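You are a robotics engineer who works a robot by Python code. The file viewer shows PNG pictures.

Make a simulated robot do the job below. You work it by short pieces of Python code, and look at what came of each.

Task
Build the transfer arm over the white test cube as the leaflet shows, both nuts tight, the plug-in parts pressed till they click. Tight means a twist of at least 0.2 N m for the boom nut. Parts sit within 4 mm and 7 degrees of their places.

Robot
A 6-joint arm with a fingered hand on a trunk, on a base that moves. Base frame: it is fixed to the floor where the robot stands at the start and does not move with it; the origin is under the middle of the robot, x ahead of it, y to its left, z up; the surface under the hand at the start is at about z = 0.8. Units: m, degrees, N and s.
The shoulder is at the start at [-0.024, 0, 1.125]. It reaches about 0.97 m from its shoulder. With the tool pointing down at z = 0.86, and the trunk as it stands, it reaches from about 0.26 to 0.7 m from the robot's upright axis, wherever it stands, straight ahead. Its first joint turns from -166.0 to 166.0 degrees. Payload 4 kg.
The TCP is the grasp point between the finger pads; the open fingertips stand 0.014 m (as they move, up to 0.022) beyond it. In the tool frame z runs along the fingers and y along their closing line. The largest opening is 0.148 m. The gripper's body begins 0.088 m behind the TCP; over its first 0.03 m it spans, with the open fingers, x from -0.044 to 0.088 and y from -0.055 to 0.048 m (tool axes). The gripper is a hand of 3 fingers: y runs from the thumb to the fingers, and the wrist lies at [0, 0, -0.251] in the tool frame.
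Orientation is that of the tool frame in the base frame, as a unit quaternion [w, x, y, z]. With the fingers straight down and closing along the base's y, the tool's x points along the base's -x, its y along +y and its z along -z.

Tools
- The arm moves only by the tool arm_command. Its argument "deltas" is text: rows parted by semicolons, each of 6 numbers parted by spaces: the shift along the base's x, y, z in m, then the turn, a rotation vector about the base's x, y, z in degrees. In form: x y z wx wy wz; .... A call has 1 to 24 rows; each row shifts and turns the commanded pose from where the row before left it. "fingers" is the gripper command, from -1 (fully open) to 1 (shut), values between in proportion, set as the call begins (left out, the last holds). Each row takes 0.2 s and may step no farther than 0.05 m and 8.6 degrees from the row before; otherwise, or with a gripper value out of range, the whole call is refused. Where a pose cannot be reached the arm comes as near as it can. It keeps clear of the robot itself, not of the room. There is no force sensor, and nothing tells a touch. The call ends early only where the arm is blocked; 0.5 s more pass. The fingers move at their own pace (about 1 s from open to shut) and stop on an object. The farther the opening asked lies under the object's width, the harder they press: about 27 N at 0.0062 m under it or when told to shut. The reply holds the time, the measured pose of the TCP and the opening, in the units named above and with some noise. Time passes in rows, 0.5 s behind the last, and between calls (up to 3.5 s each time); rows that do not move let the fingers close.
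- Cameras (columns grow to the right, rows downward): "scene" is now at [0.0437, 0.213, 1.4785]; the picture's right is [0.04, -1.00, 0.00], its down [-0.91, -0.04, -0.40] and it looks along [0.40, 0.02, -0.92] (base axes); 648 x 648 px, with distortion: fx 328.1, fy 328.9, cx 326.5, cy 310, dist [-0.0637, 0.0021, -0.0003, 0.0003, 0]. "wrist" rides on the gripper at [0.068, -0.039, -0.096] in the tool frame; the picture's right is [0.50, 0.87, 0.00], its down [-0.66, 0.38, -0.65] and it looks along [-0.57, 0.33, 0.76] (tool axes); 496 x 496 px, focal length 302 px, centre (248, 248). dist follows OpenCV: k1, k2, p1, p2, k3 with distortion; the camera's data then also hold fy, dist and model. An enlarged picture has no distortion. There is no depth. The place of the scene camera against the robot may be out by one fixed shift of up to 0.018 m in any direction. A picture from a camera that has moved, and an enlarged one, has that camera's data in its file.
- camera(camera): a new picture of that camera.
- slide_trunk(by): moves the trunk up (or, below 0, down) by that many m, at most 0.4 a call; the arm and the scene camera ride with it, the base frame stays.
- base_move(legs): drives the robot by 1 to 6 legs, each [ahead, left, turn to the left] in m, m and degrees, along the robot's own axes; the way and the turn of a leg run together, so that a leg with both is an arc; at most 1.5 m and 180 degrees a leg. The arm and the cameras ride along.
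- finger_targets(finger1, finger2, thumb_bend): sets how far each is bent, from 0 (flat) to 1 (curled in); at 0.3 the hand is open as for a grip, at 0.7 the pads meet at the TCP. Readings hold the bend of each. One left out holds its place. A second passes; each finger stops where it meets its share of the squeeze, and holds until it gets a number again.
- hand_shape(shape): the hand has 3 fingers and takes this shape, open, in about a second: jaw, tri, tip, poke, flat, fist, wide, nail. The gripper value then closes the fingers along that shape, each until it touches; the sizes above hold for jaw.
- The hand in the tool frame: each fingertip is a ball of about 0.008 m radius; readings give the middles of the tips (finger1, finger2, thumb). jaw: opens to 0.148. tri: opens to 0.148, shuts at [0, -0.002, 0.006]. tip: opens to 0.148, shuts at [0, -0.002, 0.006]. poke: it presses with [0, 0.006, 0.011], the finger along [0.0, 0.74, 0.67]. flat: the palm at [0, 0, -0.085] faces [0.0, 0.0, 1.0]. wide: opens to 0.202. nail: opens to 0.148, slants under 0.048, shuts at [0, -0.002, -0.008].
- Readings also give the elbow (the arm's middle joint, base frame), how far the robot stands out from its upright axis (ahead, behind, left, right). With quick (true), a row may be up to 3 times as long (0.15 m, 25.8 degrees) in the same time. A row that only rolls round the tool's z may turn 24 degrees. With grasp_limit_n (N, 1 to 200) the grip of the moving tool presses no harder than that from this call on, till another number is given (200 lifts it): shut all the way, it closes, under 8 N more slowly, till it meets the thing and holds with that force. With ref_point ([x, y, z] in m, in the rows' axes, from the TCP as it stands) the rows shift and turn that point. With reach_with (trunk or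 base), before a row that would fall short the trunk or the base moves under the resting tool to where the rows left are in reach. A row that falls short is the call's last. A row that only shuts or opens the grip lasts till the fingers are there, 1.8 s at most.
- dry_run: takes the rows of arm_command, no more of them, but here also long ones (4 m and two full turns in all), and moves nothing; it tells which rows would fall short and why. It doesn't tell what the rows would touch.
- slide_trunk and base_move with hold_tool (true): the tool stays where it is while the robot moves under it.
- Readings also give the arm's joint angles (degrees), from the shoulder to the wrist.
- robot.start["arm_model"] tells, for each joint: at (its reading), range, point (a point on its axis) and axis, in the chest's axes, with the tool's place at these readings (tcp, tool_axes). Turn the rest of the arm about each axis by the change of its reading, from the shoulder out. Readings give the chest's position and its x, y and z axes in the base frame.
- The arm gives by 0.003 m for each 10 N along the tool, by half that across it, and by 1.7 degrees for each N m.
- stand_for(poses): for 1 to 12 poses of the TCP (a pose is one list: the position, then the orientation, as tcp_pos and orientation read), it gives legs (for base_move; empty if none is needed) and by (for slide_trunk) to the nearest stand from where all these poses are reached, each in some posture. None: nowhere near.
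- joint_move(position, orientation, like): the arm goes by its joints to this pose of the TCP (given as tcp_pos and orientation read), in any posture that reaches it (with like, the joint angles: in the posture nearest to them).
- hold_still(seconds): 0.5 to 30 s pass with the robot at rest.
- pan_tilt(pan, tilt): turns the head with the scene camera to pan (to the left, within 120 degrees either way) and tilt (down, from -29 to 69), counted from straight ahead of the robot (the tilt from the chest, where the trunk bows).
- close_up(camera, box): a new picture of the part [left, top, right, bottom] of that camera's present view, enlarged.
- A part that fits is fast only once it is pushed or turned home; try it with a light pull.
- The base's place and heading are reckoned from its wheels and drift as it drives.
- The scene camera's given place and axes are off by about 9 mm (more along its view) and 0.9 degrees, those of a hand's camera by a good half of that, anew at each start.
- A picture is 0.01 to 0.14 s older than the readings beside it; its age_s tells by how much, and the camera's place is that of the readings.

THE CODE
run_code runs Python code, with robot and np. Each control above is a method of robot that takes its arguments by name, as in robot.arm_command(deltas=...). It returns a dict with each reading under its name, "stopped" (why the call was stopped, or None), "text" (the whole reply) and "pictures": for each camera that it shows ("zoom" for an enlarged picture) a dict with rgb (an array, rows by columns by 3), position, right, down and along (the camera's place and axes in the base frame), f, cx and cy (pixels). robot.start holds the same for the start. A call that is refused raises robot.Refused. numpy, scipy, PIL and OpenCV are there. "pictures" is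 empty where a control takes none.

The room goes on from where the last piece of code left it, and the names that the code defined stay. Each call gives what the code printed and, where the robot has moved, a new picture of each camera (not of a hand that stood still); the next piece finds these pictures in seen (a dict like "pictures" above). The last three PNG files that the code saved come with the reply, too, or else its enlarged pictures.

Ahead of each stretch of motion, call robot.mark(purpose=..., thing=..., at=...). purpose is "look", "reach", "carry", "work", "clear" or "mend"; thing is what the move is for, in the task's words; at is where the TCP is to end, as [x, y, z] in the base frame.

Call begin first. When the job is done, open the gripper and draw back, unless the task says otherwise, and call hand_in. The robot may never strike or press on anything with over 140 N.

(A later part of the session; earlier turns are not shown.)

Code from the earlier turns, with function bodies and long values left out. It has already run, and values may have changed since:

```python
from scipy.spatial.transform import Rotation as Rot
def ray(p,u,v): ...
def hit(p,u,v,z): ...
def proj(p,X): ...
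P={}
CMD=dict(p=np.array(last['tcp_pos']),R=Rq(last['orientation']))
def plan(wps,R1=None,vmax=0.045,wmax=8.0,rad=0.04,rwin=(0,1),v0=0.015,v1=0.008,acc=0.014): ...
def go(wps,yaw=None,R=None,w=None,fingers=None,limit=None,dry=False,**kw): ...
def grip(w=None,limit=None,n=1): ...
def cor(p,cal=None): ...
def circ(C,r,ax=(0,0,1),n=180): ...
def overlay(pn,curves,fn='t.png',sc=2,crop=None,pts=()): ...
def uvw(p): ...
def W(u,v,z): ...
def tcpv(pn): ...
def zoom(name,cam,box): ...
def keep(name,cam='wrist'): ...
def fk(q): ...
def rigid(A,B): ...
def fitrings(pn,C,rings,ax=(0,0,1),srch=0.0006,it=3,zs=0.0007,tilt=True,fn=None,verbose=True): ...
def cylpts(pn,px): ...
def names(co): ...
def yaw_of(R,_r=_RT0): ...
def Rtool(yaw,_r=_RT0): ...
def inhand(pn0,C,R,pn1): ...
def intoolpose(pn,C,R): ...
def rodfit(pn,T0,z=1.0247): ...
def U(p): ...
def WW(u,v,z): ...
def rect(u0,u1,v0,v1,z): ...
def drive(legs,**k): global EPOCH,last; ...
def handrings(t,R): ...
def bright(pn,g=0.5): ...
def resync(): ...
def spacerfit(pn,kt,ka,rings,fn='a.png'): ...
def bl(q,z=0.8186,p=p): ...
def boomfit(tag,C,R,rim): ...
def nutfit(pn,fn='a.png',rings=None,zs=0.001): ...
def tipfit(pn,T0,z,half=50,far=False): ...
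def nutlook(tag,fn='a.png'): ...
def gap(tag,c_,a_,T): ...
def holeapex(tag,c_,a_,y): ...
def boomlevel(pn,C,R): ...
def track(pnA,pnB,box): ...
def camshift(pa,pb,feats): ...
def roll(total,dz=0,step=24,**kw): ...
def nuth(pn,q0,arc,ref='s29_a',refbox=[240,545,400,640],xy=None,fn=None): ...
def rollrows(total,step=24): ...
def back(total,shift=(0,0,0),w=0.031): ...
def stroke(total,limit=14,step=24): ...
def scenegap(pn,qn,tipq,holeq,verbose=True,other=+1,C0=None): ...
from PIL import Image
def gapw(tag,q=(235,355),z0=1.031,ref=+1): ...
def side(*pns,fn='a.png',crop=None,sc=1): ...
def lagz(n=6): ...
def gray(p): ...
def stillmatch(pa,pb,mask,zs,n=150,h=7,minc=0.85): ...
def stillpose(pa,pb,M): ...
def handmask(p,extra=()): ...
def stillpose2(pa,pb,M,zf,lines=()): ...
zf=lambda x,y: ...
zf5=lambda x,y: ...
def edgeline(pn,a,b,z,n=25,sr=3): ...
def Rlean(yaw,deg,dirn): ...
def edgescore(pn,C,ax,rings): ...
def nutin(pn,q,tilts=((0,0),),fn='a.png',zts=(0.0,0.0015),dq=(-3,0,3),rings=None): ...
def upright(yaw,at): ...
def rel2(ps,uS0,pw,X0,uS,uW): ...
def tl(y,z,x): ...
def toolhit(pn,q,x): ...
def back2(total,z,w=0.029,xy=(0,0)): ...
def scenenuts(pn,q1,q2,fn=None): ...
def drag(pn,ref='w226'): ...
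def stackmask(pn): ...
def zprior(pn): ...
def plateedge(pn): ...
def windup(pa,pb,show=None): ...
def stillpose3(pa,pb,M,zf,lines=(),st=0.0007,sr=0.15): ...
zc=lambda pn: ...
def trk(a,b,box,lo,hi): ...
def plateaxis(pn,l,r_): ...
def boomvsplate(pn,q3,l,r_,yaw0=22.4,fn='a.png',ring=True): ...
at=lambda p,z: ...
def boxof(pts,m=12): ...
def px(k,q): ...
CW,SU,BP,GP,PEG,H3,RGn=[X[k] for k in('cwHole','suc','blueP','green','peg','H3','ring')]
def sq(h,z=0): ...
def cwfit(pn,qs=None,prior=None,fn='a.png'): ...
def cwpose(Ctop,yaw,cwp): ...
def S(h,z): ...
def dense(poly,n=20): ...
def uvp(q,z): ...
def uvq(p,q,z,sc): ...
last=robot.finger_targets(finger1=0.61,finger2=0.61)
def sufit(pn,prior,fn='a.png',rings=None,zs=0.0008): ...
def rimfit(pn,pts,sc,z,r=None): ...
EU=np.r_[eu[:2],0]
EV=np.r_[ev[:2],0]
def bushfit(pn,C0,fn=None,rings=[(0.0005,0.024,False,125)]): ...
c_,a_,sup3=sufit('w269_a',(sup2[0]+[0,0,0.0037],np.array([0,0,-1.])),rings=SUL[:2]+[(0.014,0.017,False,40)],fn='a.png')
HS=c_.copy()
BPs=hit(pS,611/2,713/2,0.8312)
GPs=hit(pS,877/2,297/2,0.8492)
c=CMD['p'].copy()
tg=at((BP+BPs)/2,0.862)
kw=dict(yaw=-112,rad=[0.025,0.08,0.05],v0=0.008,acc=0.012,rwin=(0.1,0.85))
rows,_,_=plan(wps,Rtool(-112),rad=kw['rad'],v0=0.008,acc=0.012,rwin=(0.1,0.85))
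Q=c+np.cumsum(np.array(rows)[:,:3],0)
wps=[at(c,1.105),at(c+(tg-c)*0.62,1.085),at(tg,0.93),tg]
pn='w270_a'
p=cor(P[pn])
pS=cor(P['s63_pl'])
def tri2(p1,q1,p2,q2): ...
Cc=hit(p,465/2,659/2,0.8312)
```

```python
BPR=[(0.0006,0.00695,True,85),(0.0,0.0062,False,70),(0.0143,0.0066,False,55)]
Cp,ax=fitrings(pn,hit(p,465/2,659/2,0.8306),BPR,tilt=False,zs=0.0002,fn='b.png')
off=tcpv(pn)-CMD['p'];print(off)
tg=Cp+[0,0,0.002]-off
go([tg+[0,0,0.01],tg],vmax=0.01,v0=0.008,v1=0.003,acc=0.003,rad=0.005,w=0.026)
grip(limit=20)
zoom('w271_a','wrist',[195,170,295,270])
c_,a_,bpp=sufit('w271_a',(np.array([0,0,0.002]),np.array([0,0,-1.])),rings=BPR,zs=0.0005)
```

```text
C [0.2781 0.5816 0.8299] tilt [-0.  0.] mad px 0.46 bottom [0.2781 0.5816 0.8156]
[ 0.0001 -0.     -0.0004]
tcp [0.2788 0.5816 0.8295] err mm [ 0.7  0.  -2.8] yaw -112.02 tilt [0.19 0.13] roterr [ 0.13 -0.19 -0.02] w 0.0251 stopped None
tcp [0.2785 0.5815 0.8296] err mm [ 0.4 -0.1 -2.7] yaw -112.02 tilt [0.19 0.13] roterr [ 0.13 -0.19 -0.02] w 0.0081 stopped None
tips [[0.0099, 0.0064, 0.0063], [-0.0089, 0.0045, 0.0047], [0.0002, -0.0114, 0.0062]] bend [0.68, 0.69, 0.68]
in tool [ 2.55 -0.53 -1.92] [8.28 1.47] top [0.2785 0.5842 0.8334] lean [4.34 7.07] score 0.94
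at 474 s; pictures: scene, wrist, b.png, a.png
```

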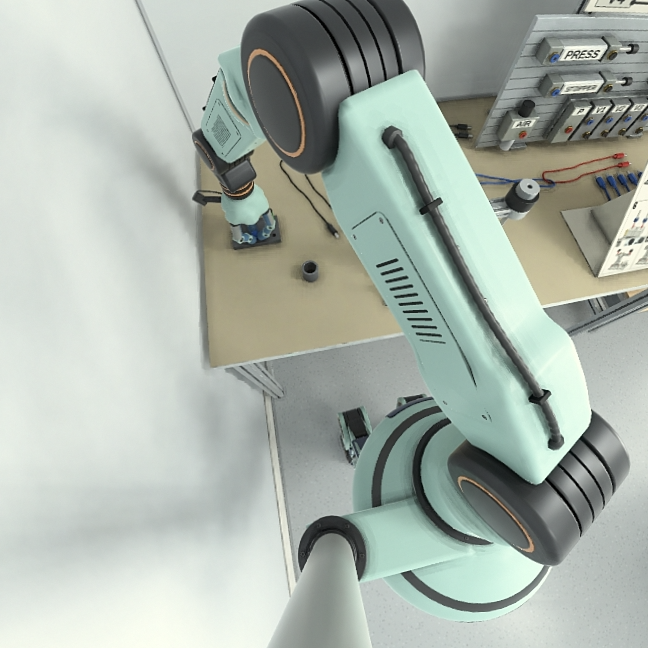

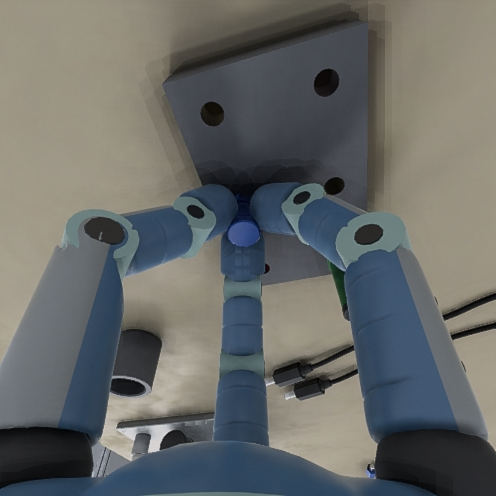

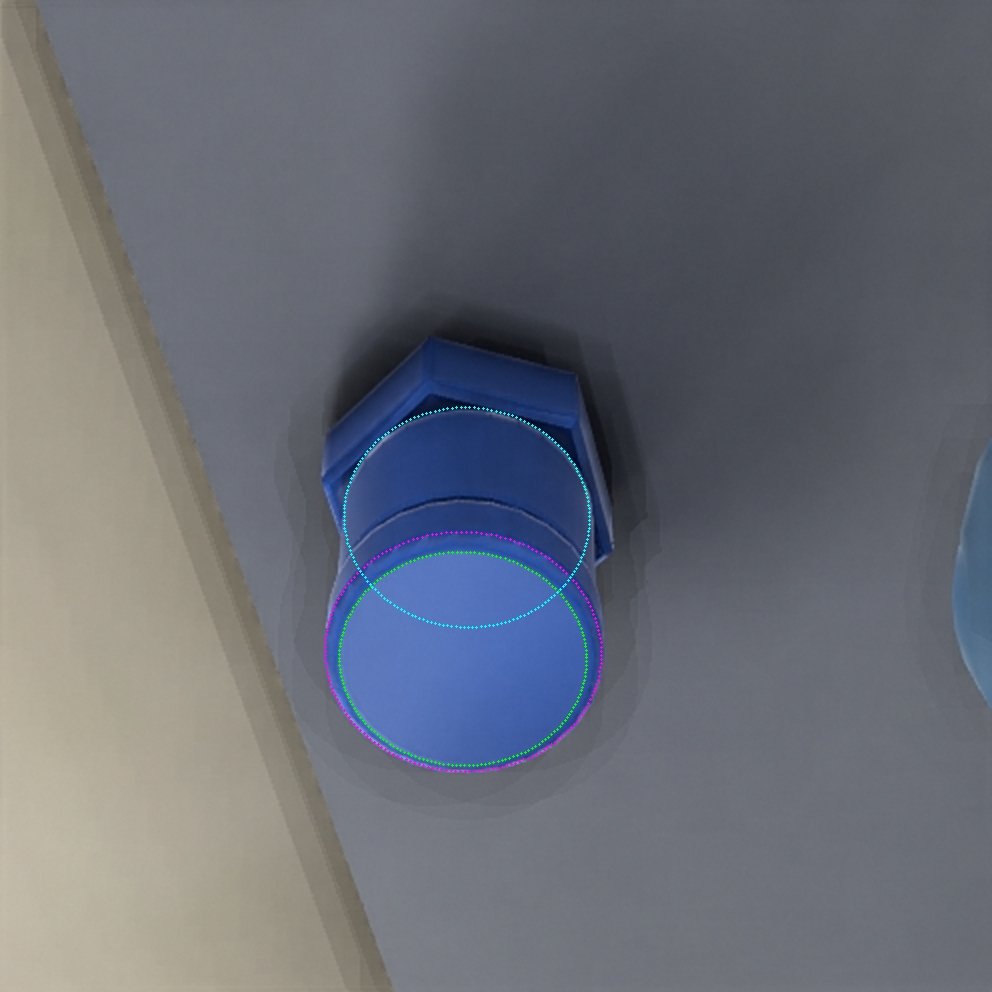

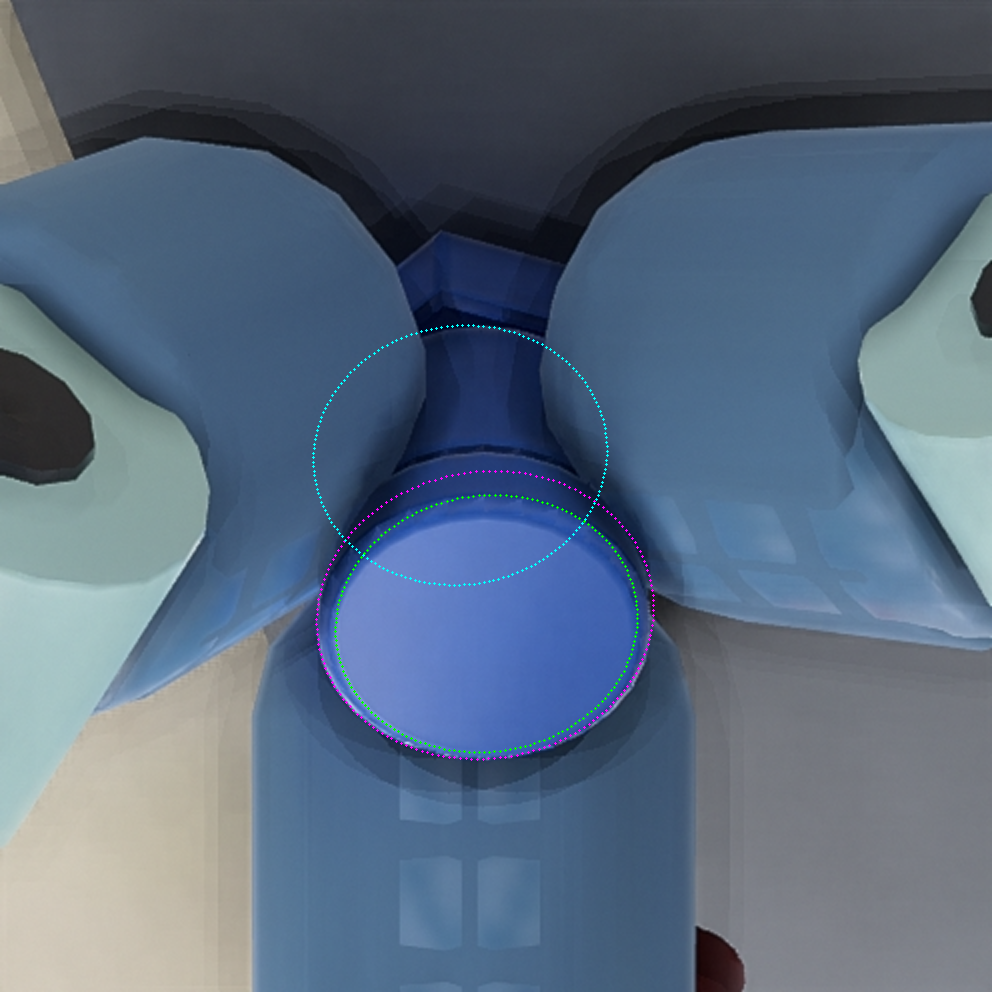

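```python
c=CMD['p'].copy()
robot.mark(purpose='carry',thing='blue plug',at=at(HS,1.068).tolist())
go([c+[0,0,0.03]],vmax=0.008,v0=0.003,acc=0.002,v1=0.008)
print(last['fingertips'])
zoom('w272_a','wrist',[195,160,295,260]);side('w272_a',fn='a.png',sc=2)
zoom('s75_a','scene',[215,190,285,260]);side('s75_a',fn='b.png',sc=1.5)
```

```text
tcp [0.2787 0.5816 0.8584] err mm [ 0.6  0.  -3.9] yaw -112.02 tilt [0.19 0.13] roterr [ 0.13 -0.19 -0.02] w 0.0082 stopped None
[[0.0099, 0.0064, 0.0063], [-0.0089, 0.0045, 0.0047], [0.0002, -0.0114, 0.0062]]
at 475 s; pictures: scene, wrist, a.png, b.png
```

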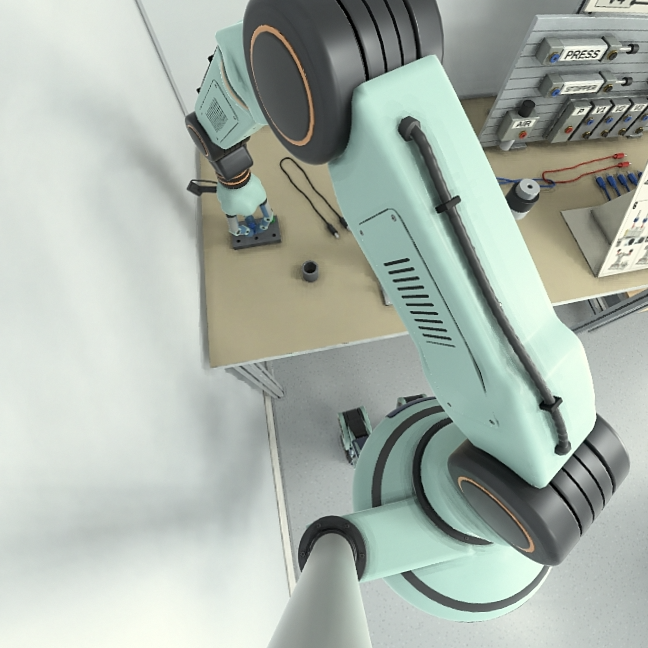

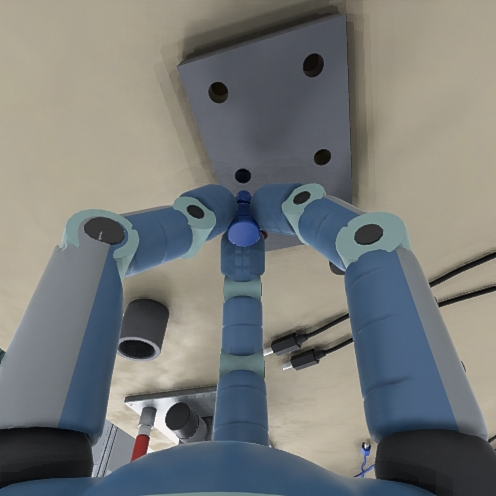

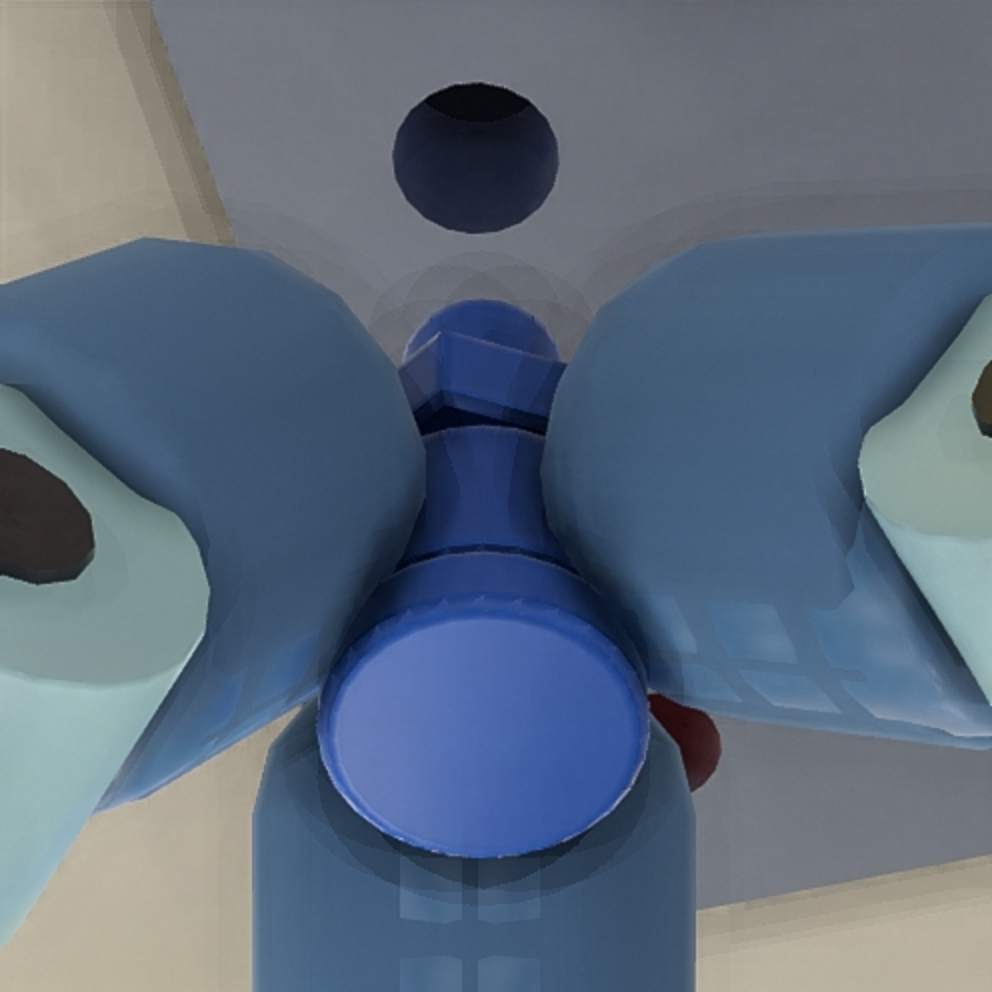

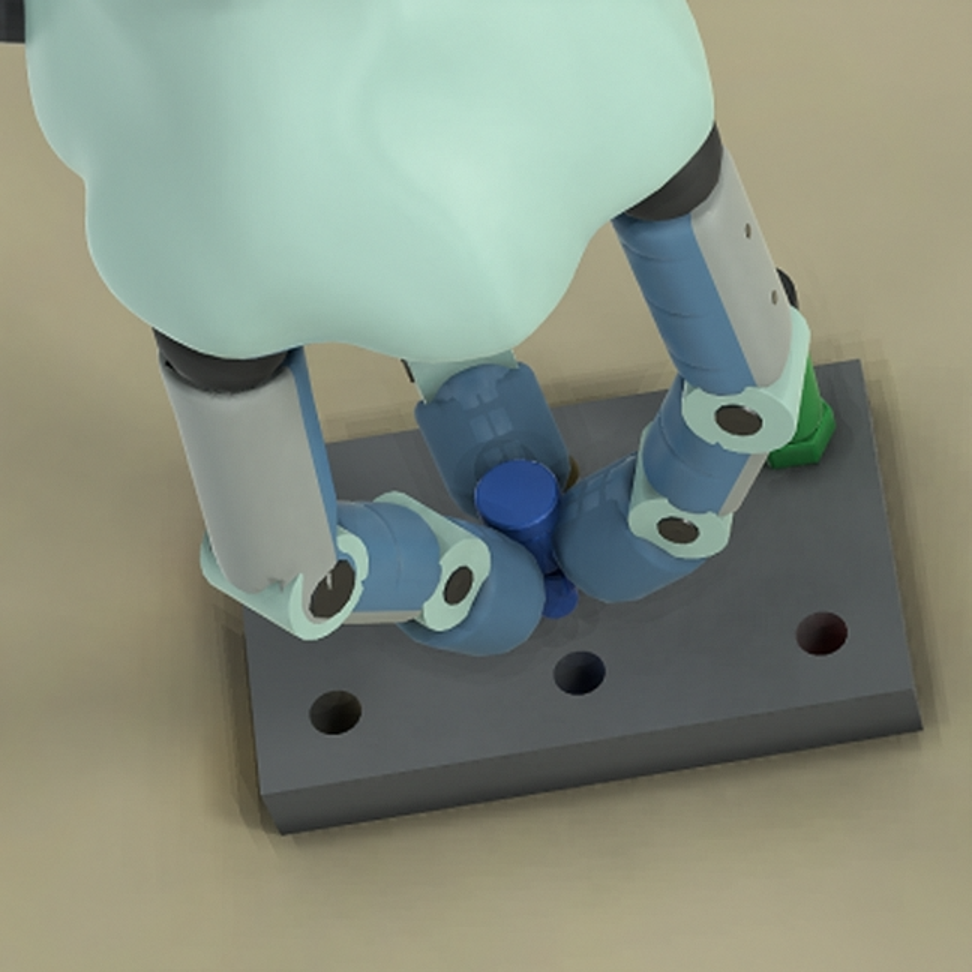

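```python
pn='w272_a';p=cor(P[pn]);T=tcpv(pn);Rt=P[pn]['Rt']
for z in (0.8095,0.8105,0.8115):
    h,_=fitrings(pn,hit(p,476/2,159/2,z),[(0,0.0046,False,88),(0,0.0046,True,88)],tilt=False,zs=1e-5,verbose=False);print(z,h,'dia',np.linalg.norm(hit(p,393/2,159/2,z)-hit(p,559/2,159/2,z)),'in tool',np.round(Rt.inv().apply(h-T)*1e3,2))
print(T,tcpv('w271_a'),tri2(p,(476/2,159/2),cor(P['s75_a']),(579/1.5,673/1.5)))
d=ray(p,485/2,735/2);n=Rt.apply([0,0,1])
for zt in (0.001,0.002,0.003):
    Ct=p['position']+d*((T+n*zt-p['position'])@n)/(d@n);print(zt,np.round(Rt.inv().apply(Ct-T)*1e3,2),np.linalg.norm(hit(p,318/2,722/2,Ct[2]-0.0007)-hit(p,651/2,722/2,Ct[2]-0.0007)))
d=ray(p,481/2,299/2)
for zt in (0.029,0.030,0.031,0.032):
    Ct=p['position']+d*((T+n*zt-p['position'])@n)/(d@n);tt=Rt.inv().apply(Ct-T);print('stem',zt,np.round((tt-0.004*np.array([0.866,-0.5,0]))*1e3,2))
```

```text
0.8095 [0.2782 0.5812 0.8095] dia 0.009128703531174683 in tool [-0.49 -0.26 51.55]
0.8105 [0.2781 0.5818 0.8105] dia 0.009067684915822776 in tool [-0.02 -0.51 50.55]
0.8115 [0.278  0.5822 0.8115] dia 0.009006666300470745 in tool [ 0.38 -0.8  49.55]
[0.2783 0.5815 0.8611] [0.2781 0.5816 0.8315] (array([0.2781, 0.5828, 0.8124]), array([0.2773, 0.5832, 0.8121]))
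0.001 [0.06 0.78 1.  ] 0.014142374866068477
0.002 [-0.65  1.17  2.  ] 0.014284226253506883
0.003 [-1.35  1.55  3.  ] 0.01442607764094532
stem 0.029 [ 0.28  0.08 29.  ]
stem 0.03 [-0.24  0.36 30.  ]
stem 0.031 [-0.76  0.64 31.  ]
stem 0.032 [-1.28  0.92 32.  ]
at 475 s; pictures: none, as the robot has not moved
```

```python
axb=np.array([0.0085,0.0148,-1.]);axb/=np.linalg.norm(axb);tipb=np.array([0.0,0.0002,0.0299])
R_=upright(-96,axb);tg=HS+[0,0,0.010]-R_.apply(tipb)-np.array([0.0004,-0.0004,-0.0011])
c=CMD['p'].copy()
wps=[at(c,0.93),at(tg+(c-tg)*0.62,1.10),at(tg+(c-tg)*0.06,1.105),tg]
kw=dict(R=R_,rad=[0.05,0.08,0.03],v0=0.012,acc=0.012,v1=0.006,rwin=(0.1,0.9))
go(wps,dry=True,**kw)
rows,_,_=plan(wps,R_,rad=kw['rad'],v0=0.012,acc=0.012,v1=0.006,rwin=(0.1,0.9))
Q=c+np.cumsum(np.array(rows)[:,:3],0);print(np.round([uvw(x) for x in Q],3).tolist())
go(wps,**kw)
zoom('w273_a','wrist',[195,140,295,240]);side('w273_a',fn='a.png',sc=2)
qq=proj(cor(keep('s76','scene')),HS[None]+[0,0,0.008])[0];zoom('s76_a','scene',[int(v) for v in np.r_[qq-30,qq+30]]);side('s76_a',fn='b.png',sc=1.5)
```

```text
18 every row is in reach
[[-0.34, 0.156, 0.874], [-0.339, 0.156, 0.896], [-0.33, 0.153, 0.929], [-0.306, 0.145, 0.962], [-0.275, 0.134, 0.991], [-0.245, 0.124, 1.019], [-0.215, 0.114, 1.047], [-0.183, 0.103, 1.072], [-0.146, 0.091, 1.09], [-0.107, 0.077, 1.1], [-0.067, 0.064, 1.102], [-0.027, 0.05, 1.102], [0.013, 0.036, 1.103], [0.054, 0.023, 1.104], [0.091, 0.01, 1.104], [0.117, 0.001, 1.098], [0.132, -0.004, 1.09], [0.136, -0.006, 1.087]]
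tcp [0.3249 0.0795 1.0847] err mm [ 1.  -0.9 -2.8] yaw -96.16 tilt [0.68 0.61] roterr [ 0.22  0.21 -0.16] w 0.0083 stopped None
at 480 s; pictures: scene, wrist, a.png, b.png
```

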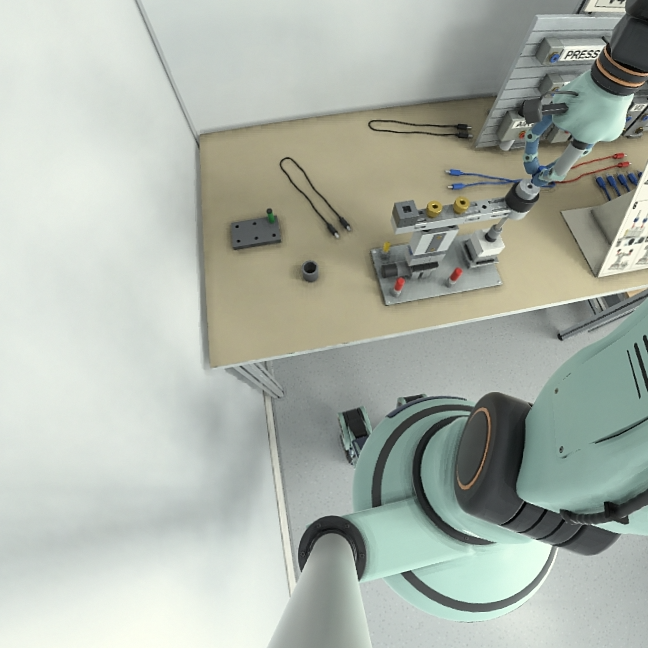

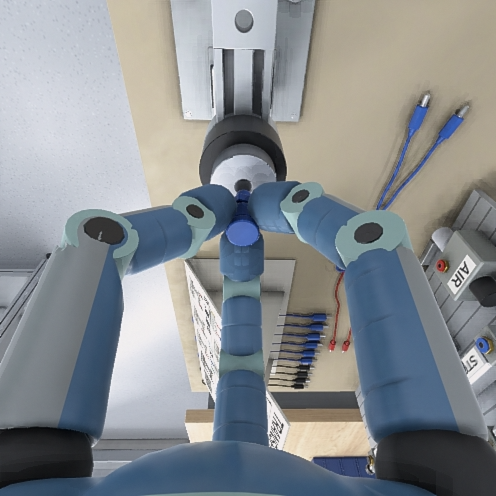

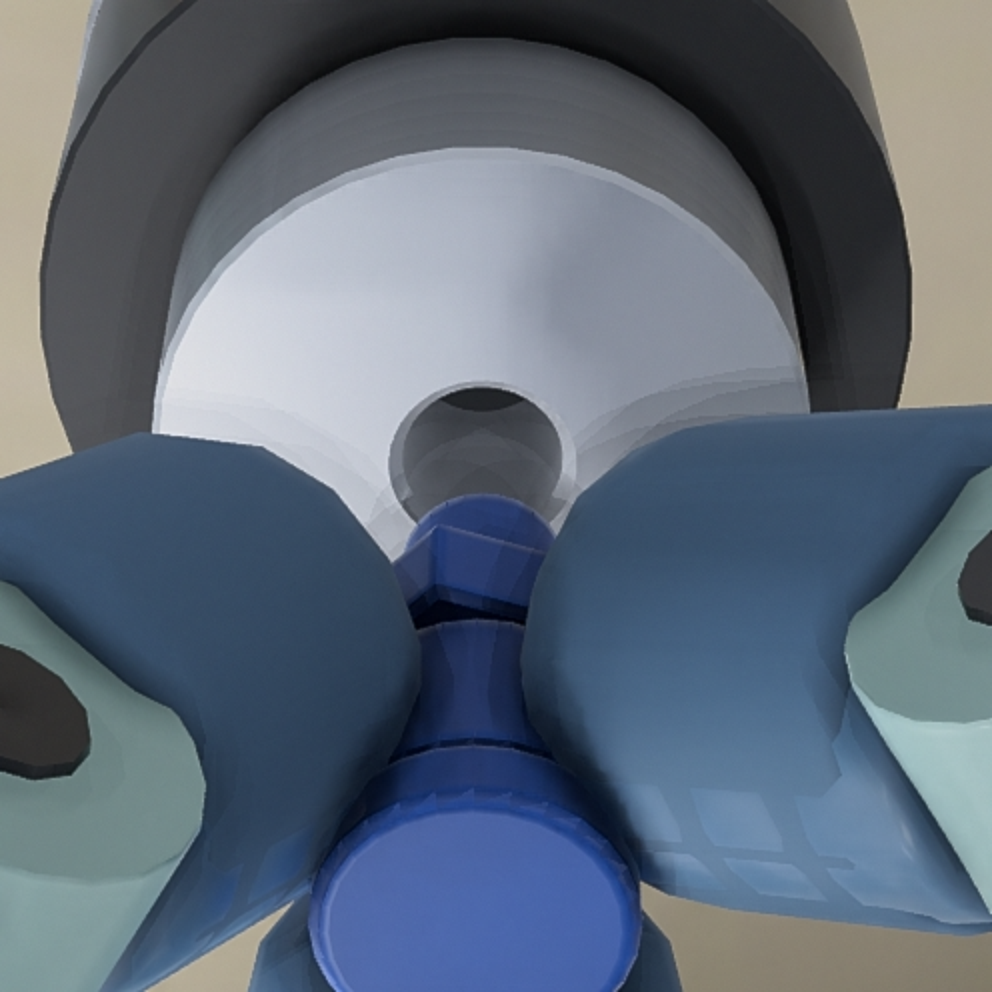

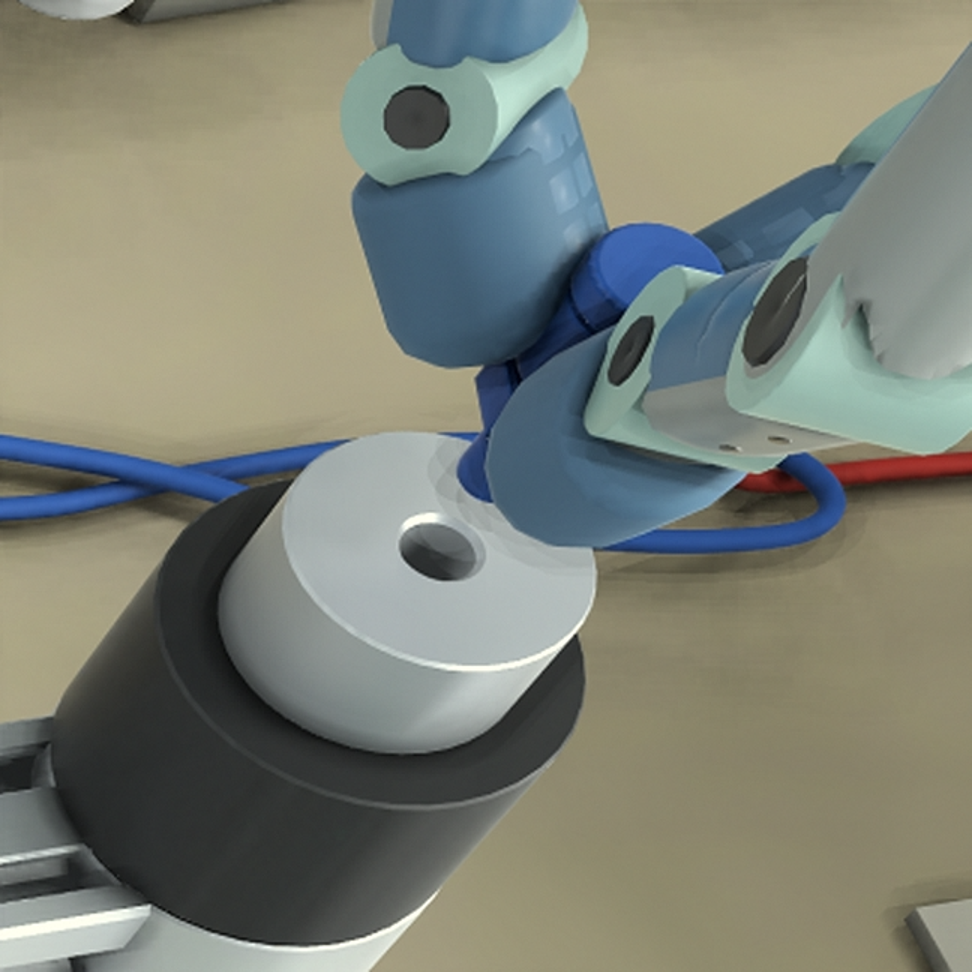

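```python
pn='w273_a';p=cor(P[pn]);T=tcpv(pn);Rt=P[pn]['Rt'];n=Rt.apply([0,0,1]);pS=cor(P['s76_a'])
for z in (1.0455,1.0465,1.0475):
    h,_=fitrings(pn,hit(p,483/2,464/2,z),[(0.0005,0.017,False,85),(0.014,0.017,False,50)],tilt=False,zs=1e-5,verbose=False,srch=0.0005)
    print(z,'rim',np.round(uvw(h)*1e3,2),'hole',rimfit(pn,[(388,464),(483,381),(577,464),(415,407),(550,405),(400,505)],2,z),'head',rimfit(pn,[(157,420),(480,148),(805,385),(250,232),(715,225)],2,z-0.0005))
print(np.round(uvw(tri2(p,(483/2,464/2),pS,(443/1.5,547/1.5))[0])*1e3,2),np.round(uvw(tri2(p,(483/2,464/2),pS,(443/1.5,547/1.5))[1])*1e3,2))
Ct=hit(p,476/2,925/2,T[2]-0.0005);print('top',np.round(uvw(Ct)*1e3,2),'T',np.round(uvw(T)*1e3,2))
print('top 2-view',[np.round(uvw(x)*1e3,2) for x in tri2(p,(476/2,925/2),pS,(661/1.5,268/1.5))])
for z in (1.0555,1.0565,1.0575):
    print(z,'tip wrist',rimfit(pn,[(406,545),(430,513),(481,494),(530,512),(553,538)],2,z,0.004),'scene',rimfit('s76_a',[(457,472),(462,486),(474,496),(490,502)],1.5,z,0.004))
print('hole in scene',uvq(pS,(443,547),1.0465,1.5))
```

```text
1.0455 rim [ 137.54   -4.83 1045.5 ] hole (array([137.92,  -4.73]), np.float64(4.96), np.float64(0.02)) head (array([137.7 ,  -4.62]), np.float64(17.17), np.float64(0.11))
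1.0465 rim [ 137.13   -4.81 1046.5 ] hole (array([137.35,  -4.73]), np.float64(4.92), np.float64(0.02)) head (array([137.13,  -4.62]), np.float64(17.05), np.float64(0.11))
1.0475 rim [ 136.72   -4.79 1047.5 ] hole (array([136.78,  -4.73]), np.float64(4.89), np.float64(0.02)) head (array([136.57,  -4.62]), np.float64(16.92), np.float64(0.11))
[ 136.62   -4.72 1047.53] [ 136.86   -4.86 1047.67]
top [ 136.65   -5.2  1085.88] T [ 137.15   -5.55 1086.38]
top 2-view [array([ 135.07,   -5.19, 1087.88]), array([ 135.26,   -5.25, 1088.03])]
1.0555 tip wrist (array([137.87,  -4.87]), np.float64(4.0), np.float64(0.07)) scene (array([138.99,  -2.51]), np.float64(4.0), np.float64(0.06))
1.0565 tip wrist (array([137.3 ,  -4.87]), np.float64(4.0), np.float64(0.08)) scene (array([138.  ,  -3.25]), np.float64(4.0), np.float64(0.07))
1.0575 tip wrist (array([136.73,  -4.87]), np.float64(4.0), np.float64(0.09)) scene (array([137.01,  -3.99]), np.float64(4.0), np.float64(0.07))
hole in scene [137.99  -4.01]
at 480 s; pictures: none, as the robot has not moved
```

```python
R0_=CMD['R'];R_=Rot.from_rotvec(0.7*(Rtool(-96)*R0_.inv()).as_rotvec())*R0_
c=CMD['p']+R0_.apply(tipb)-R_.apply(tipb)+0.0003*EU+0.00005*EV
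go([c-[0,0,0.006],c-[0,0,0.0165]],R=R_,vmax=0.003,v0=0.003,v1=0.002,rad=0.001,rwin=(0,0.4))
zoom('w274_a','wrist',[195,160,295,260]);side('w272_a','w274_a',fn='a.png',sc=1.5)
zoom('s77_a','scene',[int(v) for v in np.r_[qq-30,qq+30]]);side('s76_a','s77_a',fn='b.png',sc=1.2)
print(last['fingertips'])
```

```text
tcp [0.3274 0.0791 1.0705] err mm [ 3.  -1.2 -0.5] yaw -96.16 tilt [0.43 0.38] roterr [ 0.27 -0.16 -0.16] w 0.0086 stopped None
[[0.0097, 0.0058, 0.0046], [-0.0089, 0.0045, 0.0047], [0.0, -0.0108, 0.0052]]
at 481 s; pictures: scene, wrist, a.png, b.png
```

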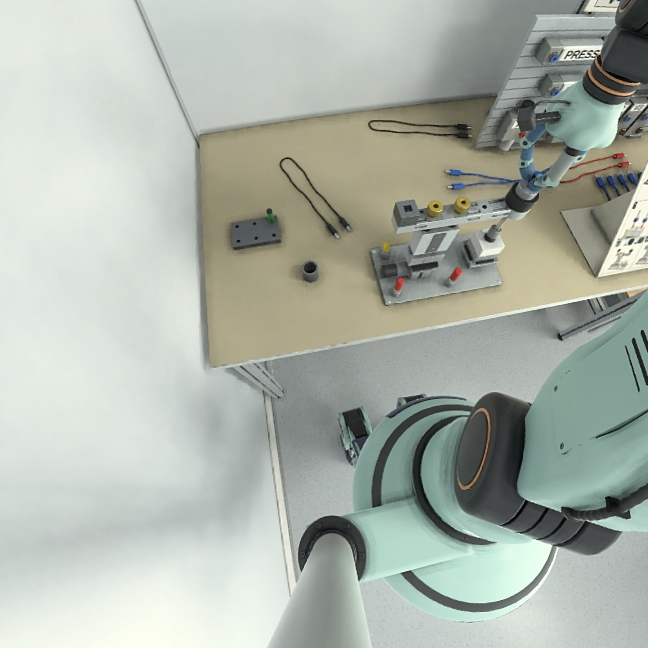

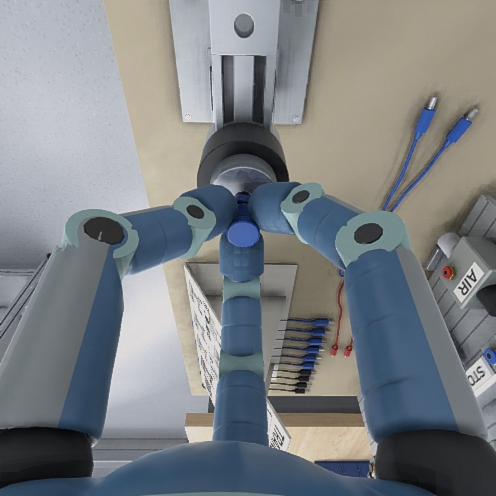

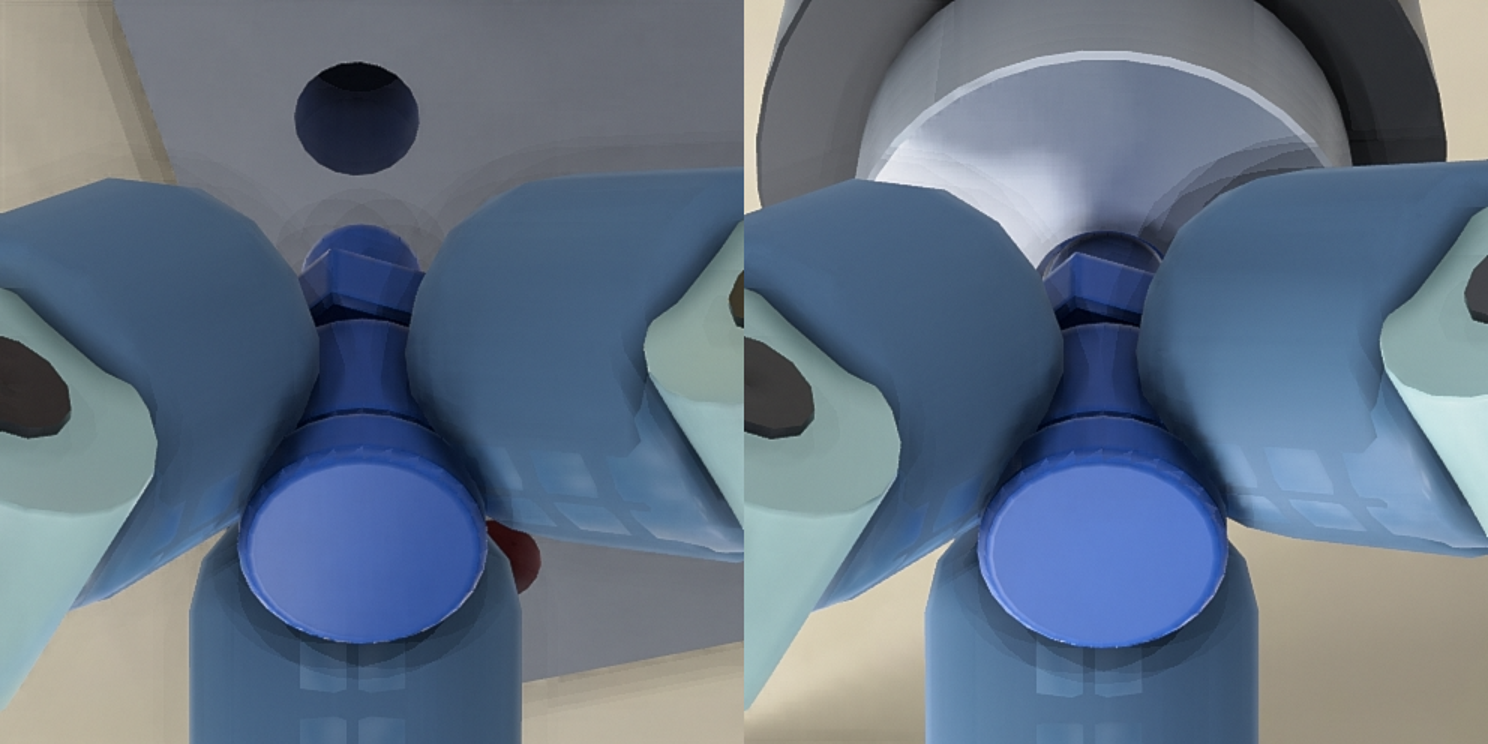

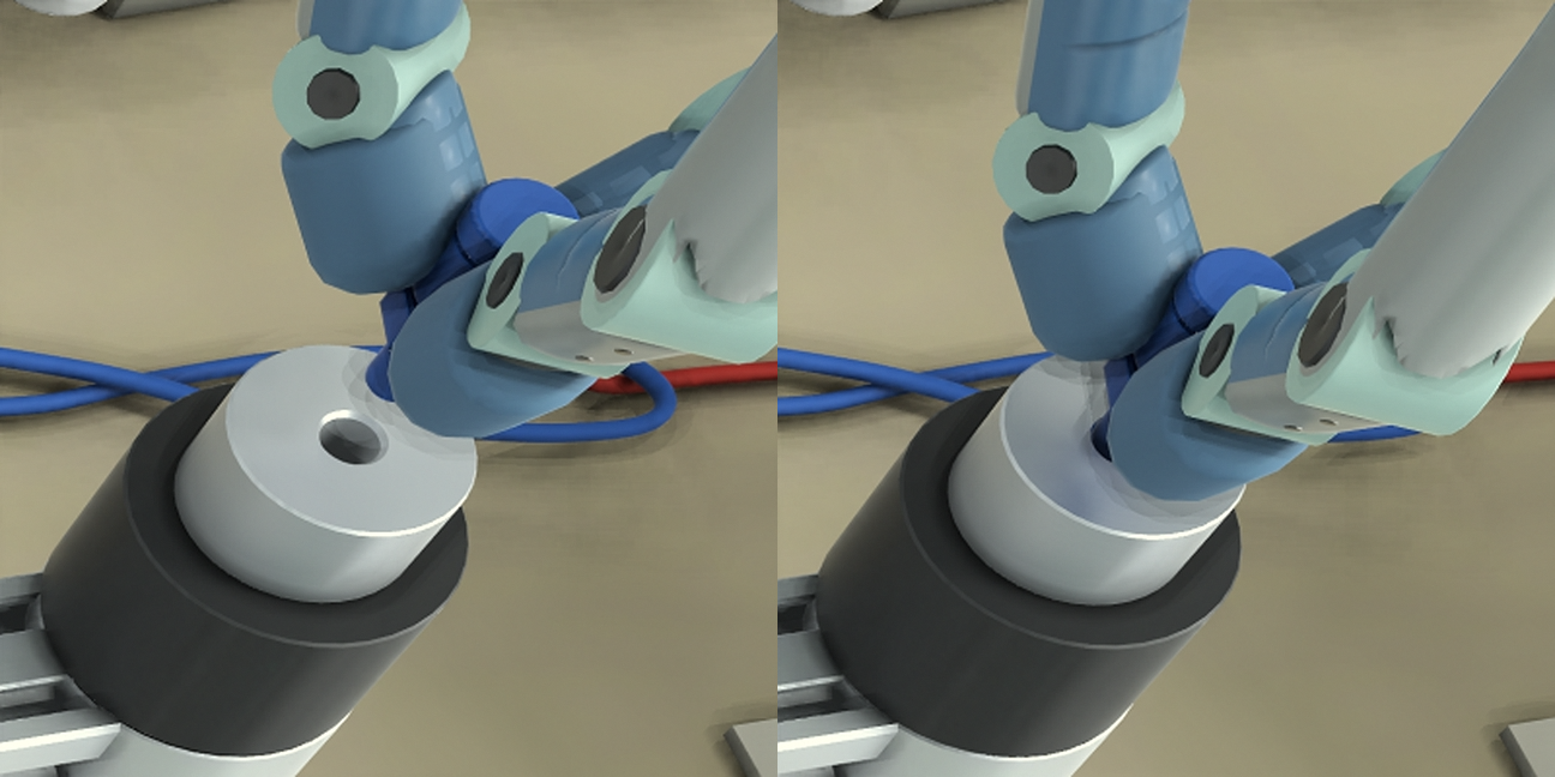

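```python
def headfit(pn,z0,fn=None):
    p=cor(P[pn]);T=tcpv(pn);Rt=P[pn]['Rt'];out=[]
    for z in z0:
        h,a=fitrings(pn,T+Rt.apply([0,0,z]),[(0.0005,0.017,False,60),(0.014,0.017,False,45),(0.0145,0.024,False,85)][:2],tilt=False,zs=0.003,verbose=False,srch=0.0008,it=5)
        print(z,'head in tool',np.round(Rt.inv().apply(h-T)*1e3,2),'uvz',np.round(uvw(h)*1e3,2))
    return h
zoom('w274_b','wrist',[185,130,305,250]);zoom('w274_z','wrist',[222,170,264,212])
headfit('w274_b',[0.024,0.026,0.028])
print(tcpv('w274_b')-CMD['p'],tcpv('w273_a')-P['w273_a']['cmd'])
side('w274_z',fn='a.png',sc=2)
zoom('s77_b','scene',[455,195,535,275]);side('s73_b','s77_b',fn='b.png',sc=1.2)
```

```text
0.024 head in tool [ 0.24  0.09 26.79] uvz [ 137.23   -4.26 1043.96]
0.026 head in tool [ 0.25  0.08 26.75] uvz [ 137.21   -4.26 1044.  ]
0.028 head in tool [ 0.21  0.1  26.86] uvz [ 137.26   -4.26 1043.88]
[ 0.0007 -0.0004 -0.0003] [ 0.0003 -0.0006 -0.0011]
at 481 s; pictures: a.png, b.png
```

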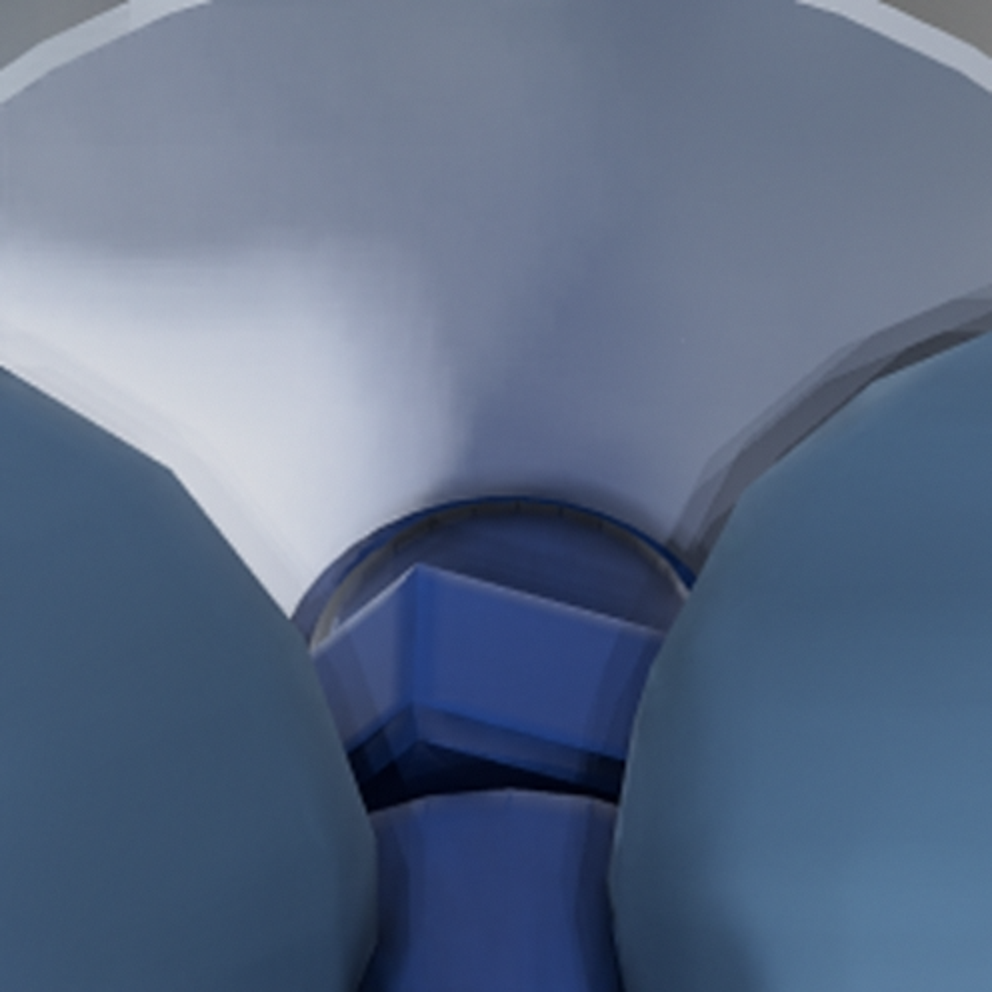

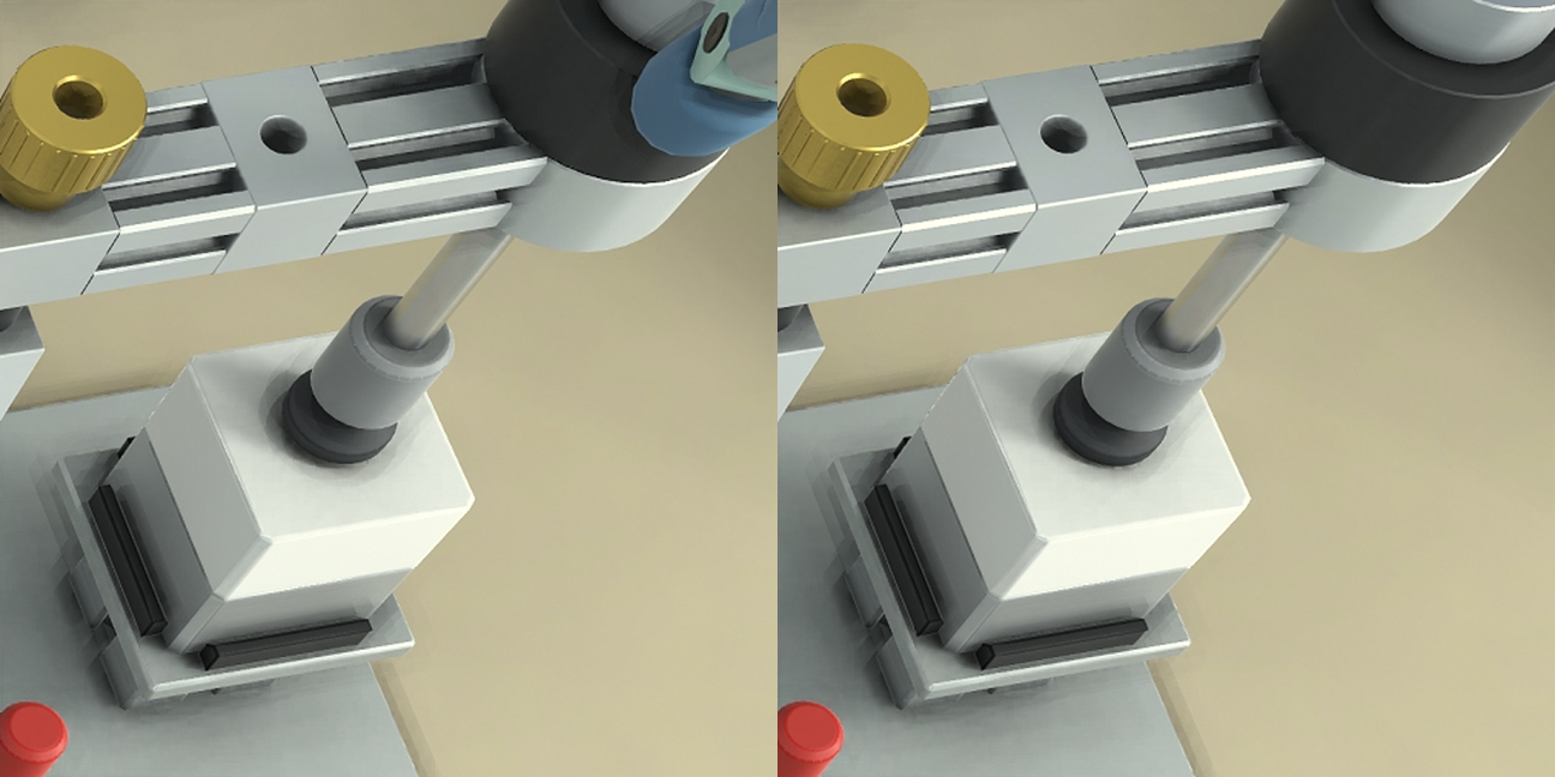

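```python
zoom('w274_y','wrist',[195,140,295,240])
def crop(pn,b,s): return np.array(Image.fromarray(P[pn]['rgb']).crop(b).resize(((b[2]-b[0])*s,(b[3]-b[1])*s),Image.BICUBIC))
b=(180,180,300,320)
A=np.hstack([crop('w273_a',b,6),crop('w274_y',b,6)]);Image.fromarray((255*(A/255.)**0.7).astype(np.uint8)).save('a.png')
b=(250,260,400,410)
A=np.hstack([crop('s76_a',b,5),crop('s77_a',b,5)]);Image.fromarray((255*(A/255.)**0.7).astype(np.uint8)).save('b.png')
print('head',track('s76_a','s77_a',(130,400,260,520)),'bush',track('s76_a','s77_a',(20,420,120,560)),'plug',track('s76_a','s77_a',(385,140,440,200)),'finger',track('s76_a','s77_a',(230,30,330,120)))
print('H3',track('s73_b','s77_b',(205,85,265,140)),'nut',track('s73_b','s77_b',(20,40,115,120)),'cup',track('s73_b','s77_b',(255,250,385,360)),'cube',track('s73_b','s77_b',(180,420,300,520)))
for ps,Xs in [('s76_a',[HS]),('s73_b',[at(H3,1.0087),W(0.024,-0.002,1.0308),at(HS,0.92)])]:
    for x in Xs:print(ps,np.round([proj(cor(P[ps]),(x+d*1e-3)[None])[0]-proj(cor(P[ps]),x[None])[0] for d in (EU,EV,np.array([0,0,1.]))],2).tolist())
```

```text
head (np.float64(-3.76), np.float64(1.97)) bush (np.float64(-1.8), np.float64(1.24)) plug (np.float64(-52.02), np.float64(57.76)) finger (np.float64(-50.15), np.float64(62.84))
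H3 (np.float64(2.28), np.float64(-0.83)) nut (np.float64(5.2), np.float64(-2.05)) cup (np.float64(-5.05), np.float64(1.89)) cube (np.float64(-1.72), np.float64(-0.22))
s76_a [[5.58, -1.03], [-2.64, -4.6], [3.53, -4.35]]
s73_b [[4.2, -0.79], [-1.73, -3.53], [2.0, -2.97]]
s73_b [[4.41, -0.82], [-1.69, -3.67], [1.8, -3.15]]
s73_b [[3.63, -0.7], [-1.54, -3.17], [1.86, -2.29]]
at 481 s; pictures: a.png, b.png
```

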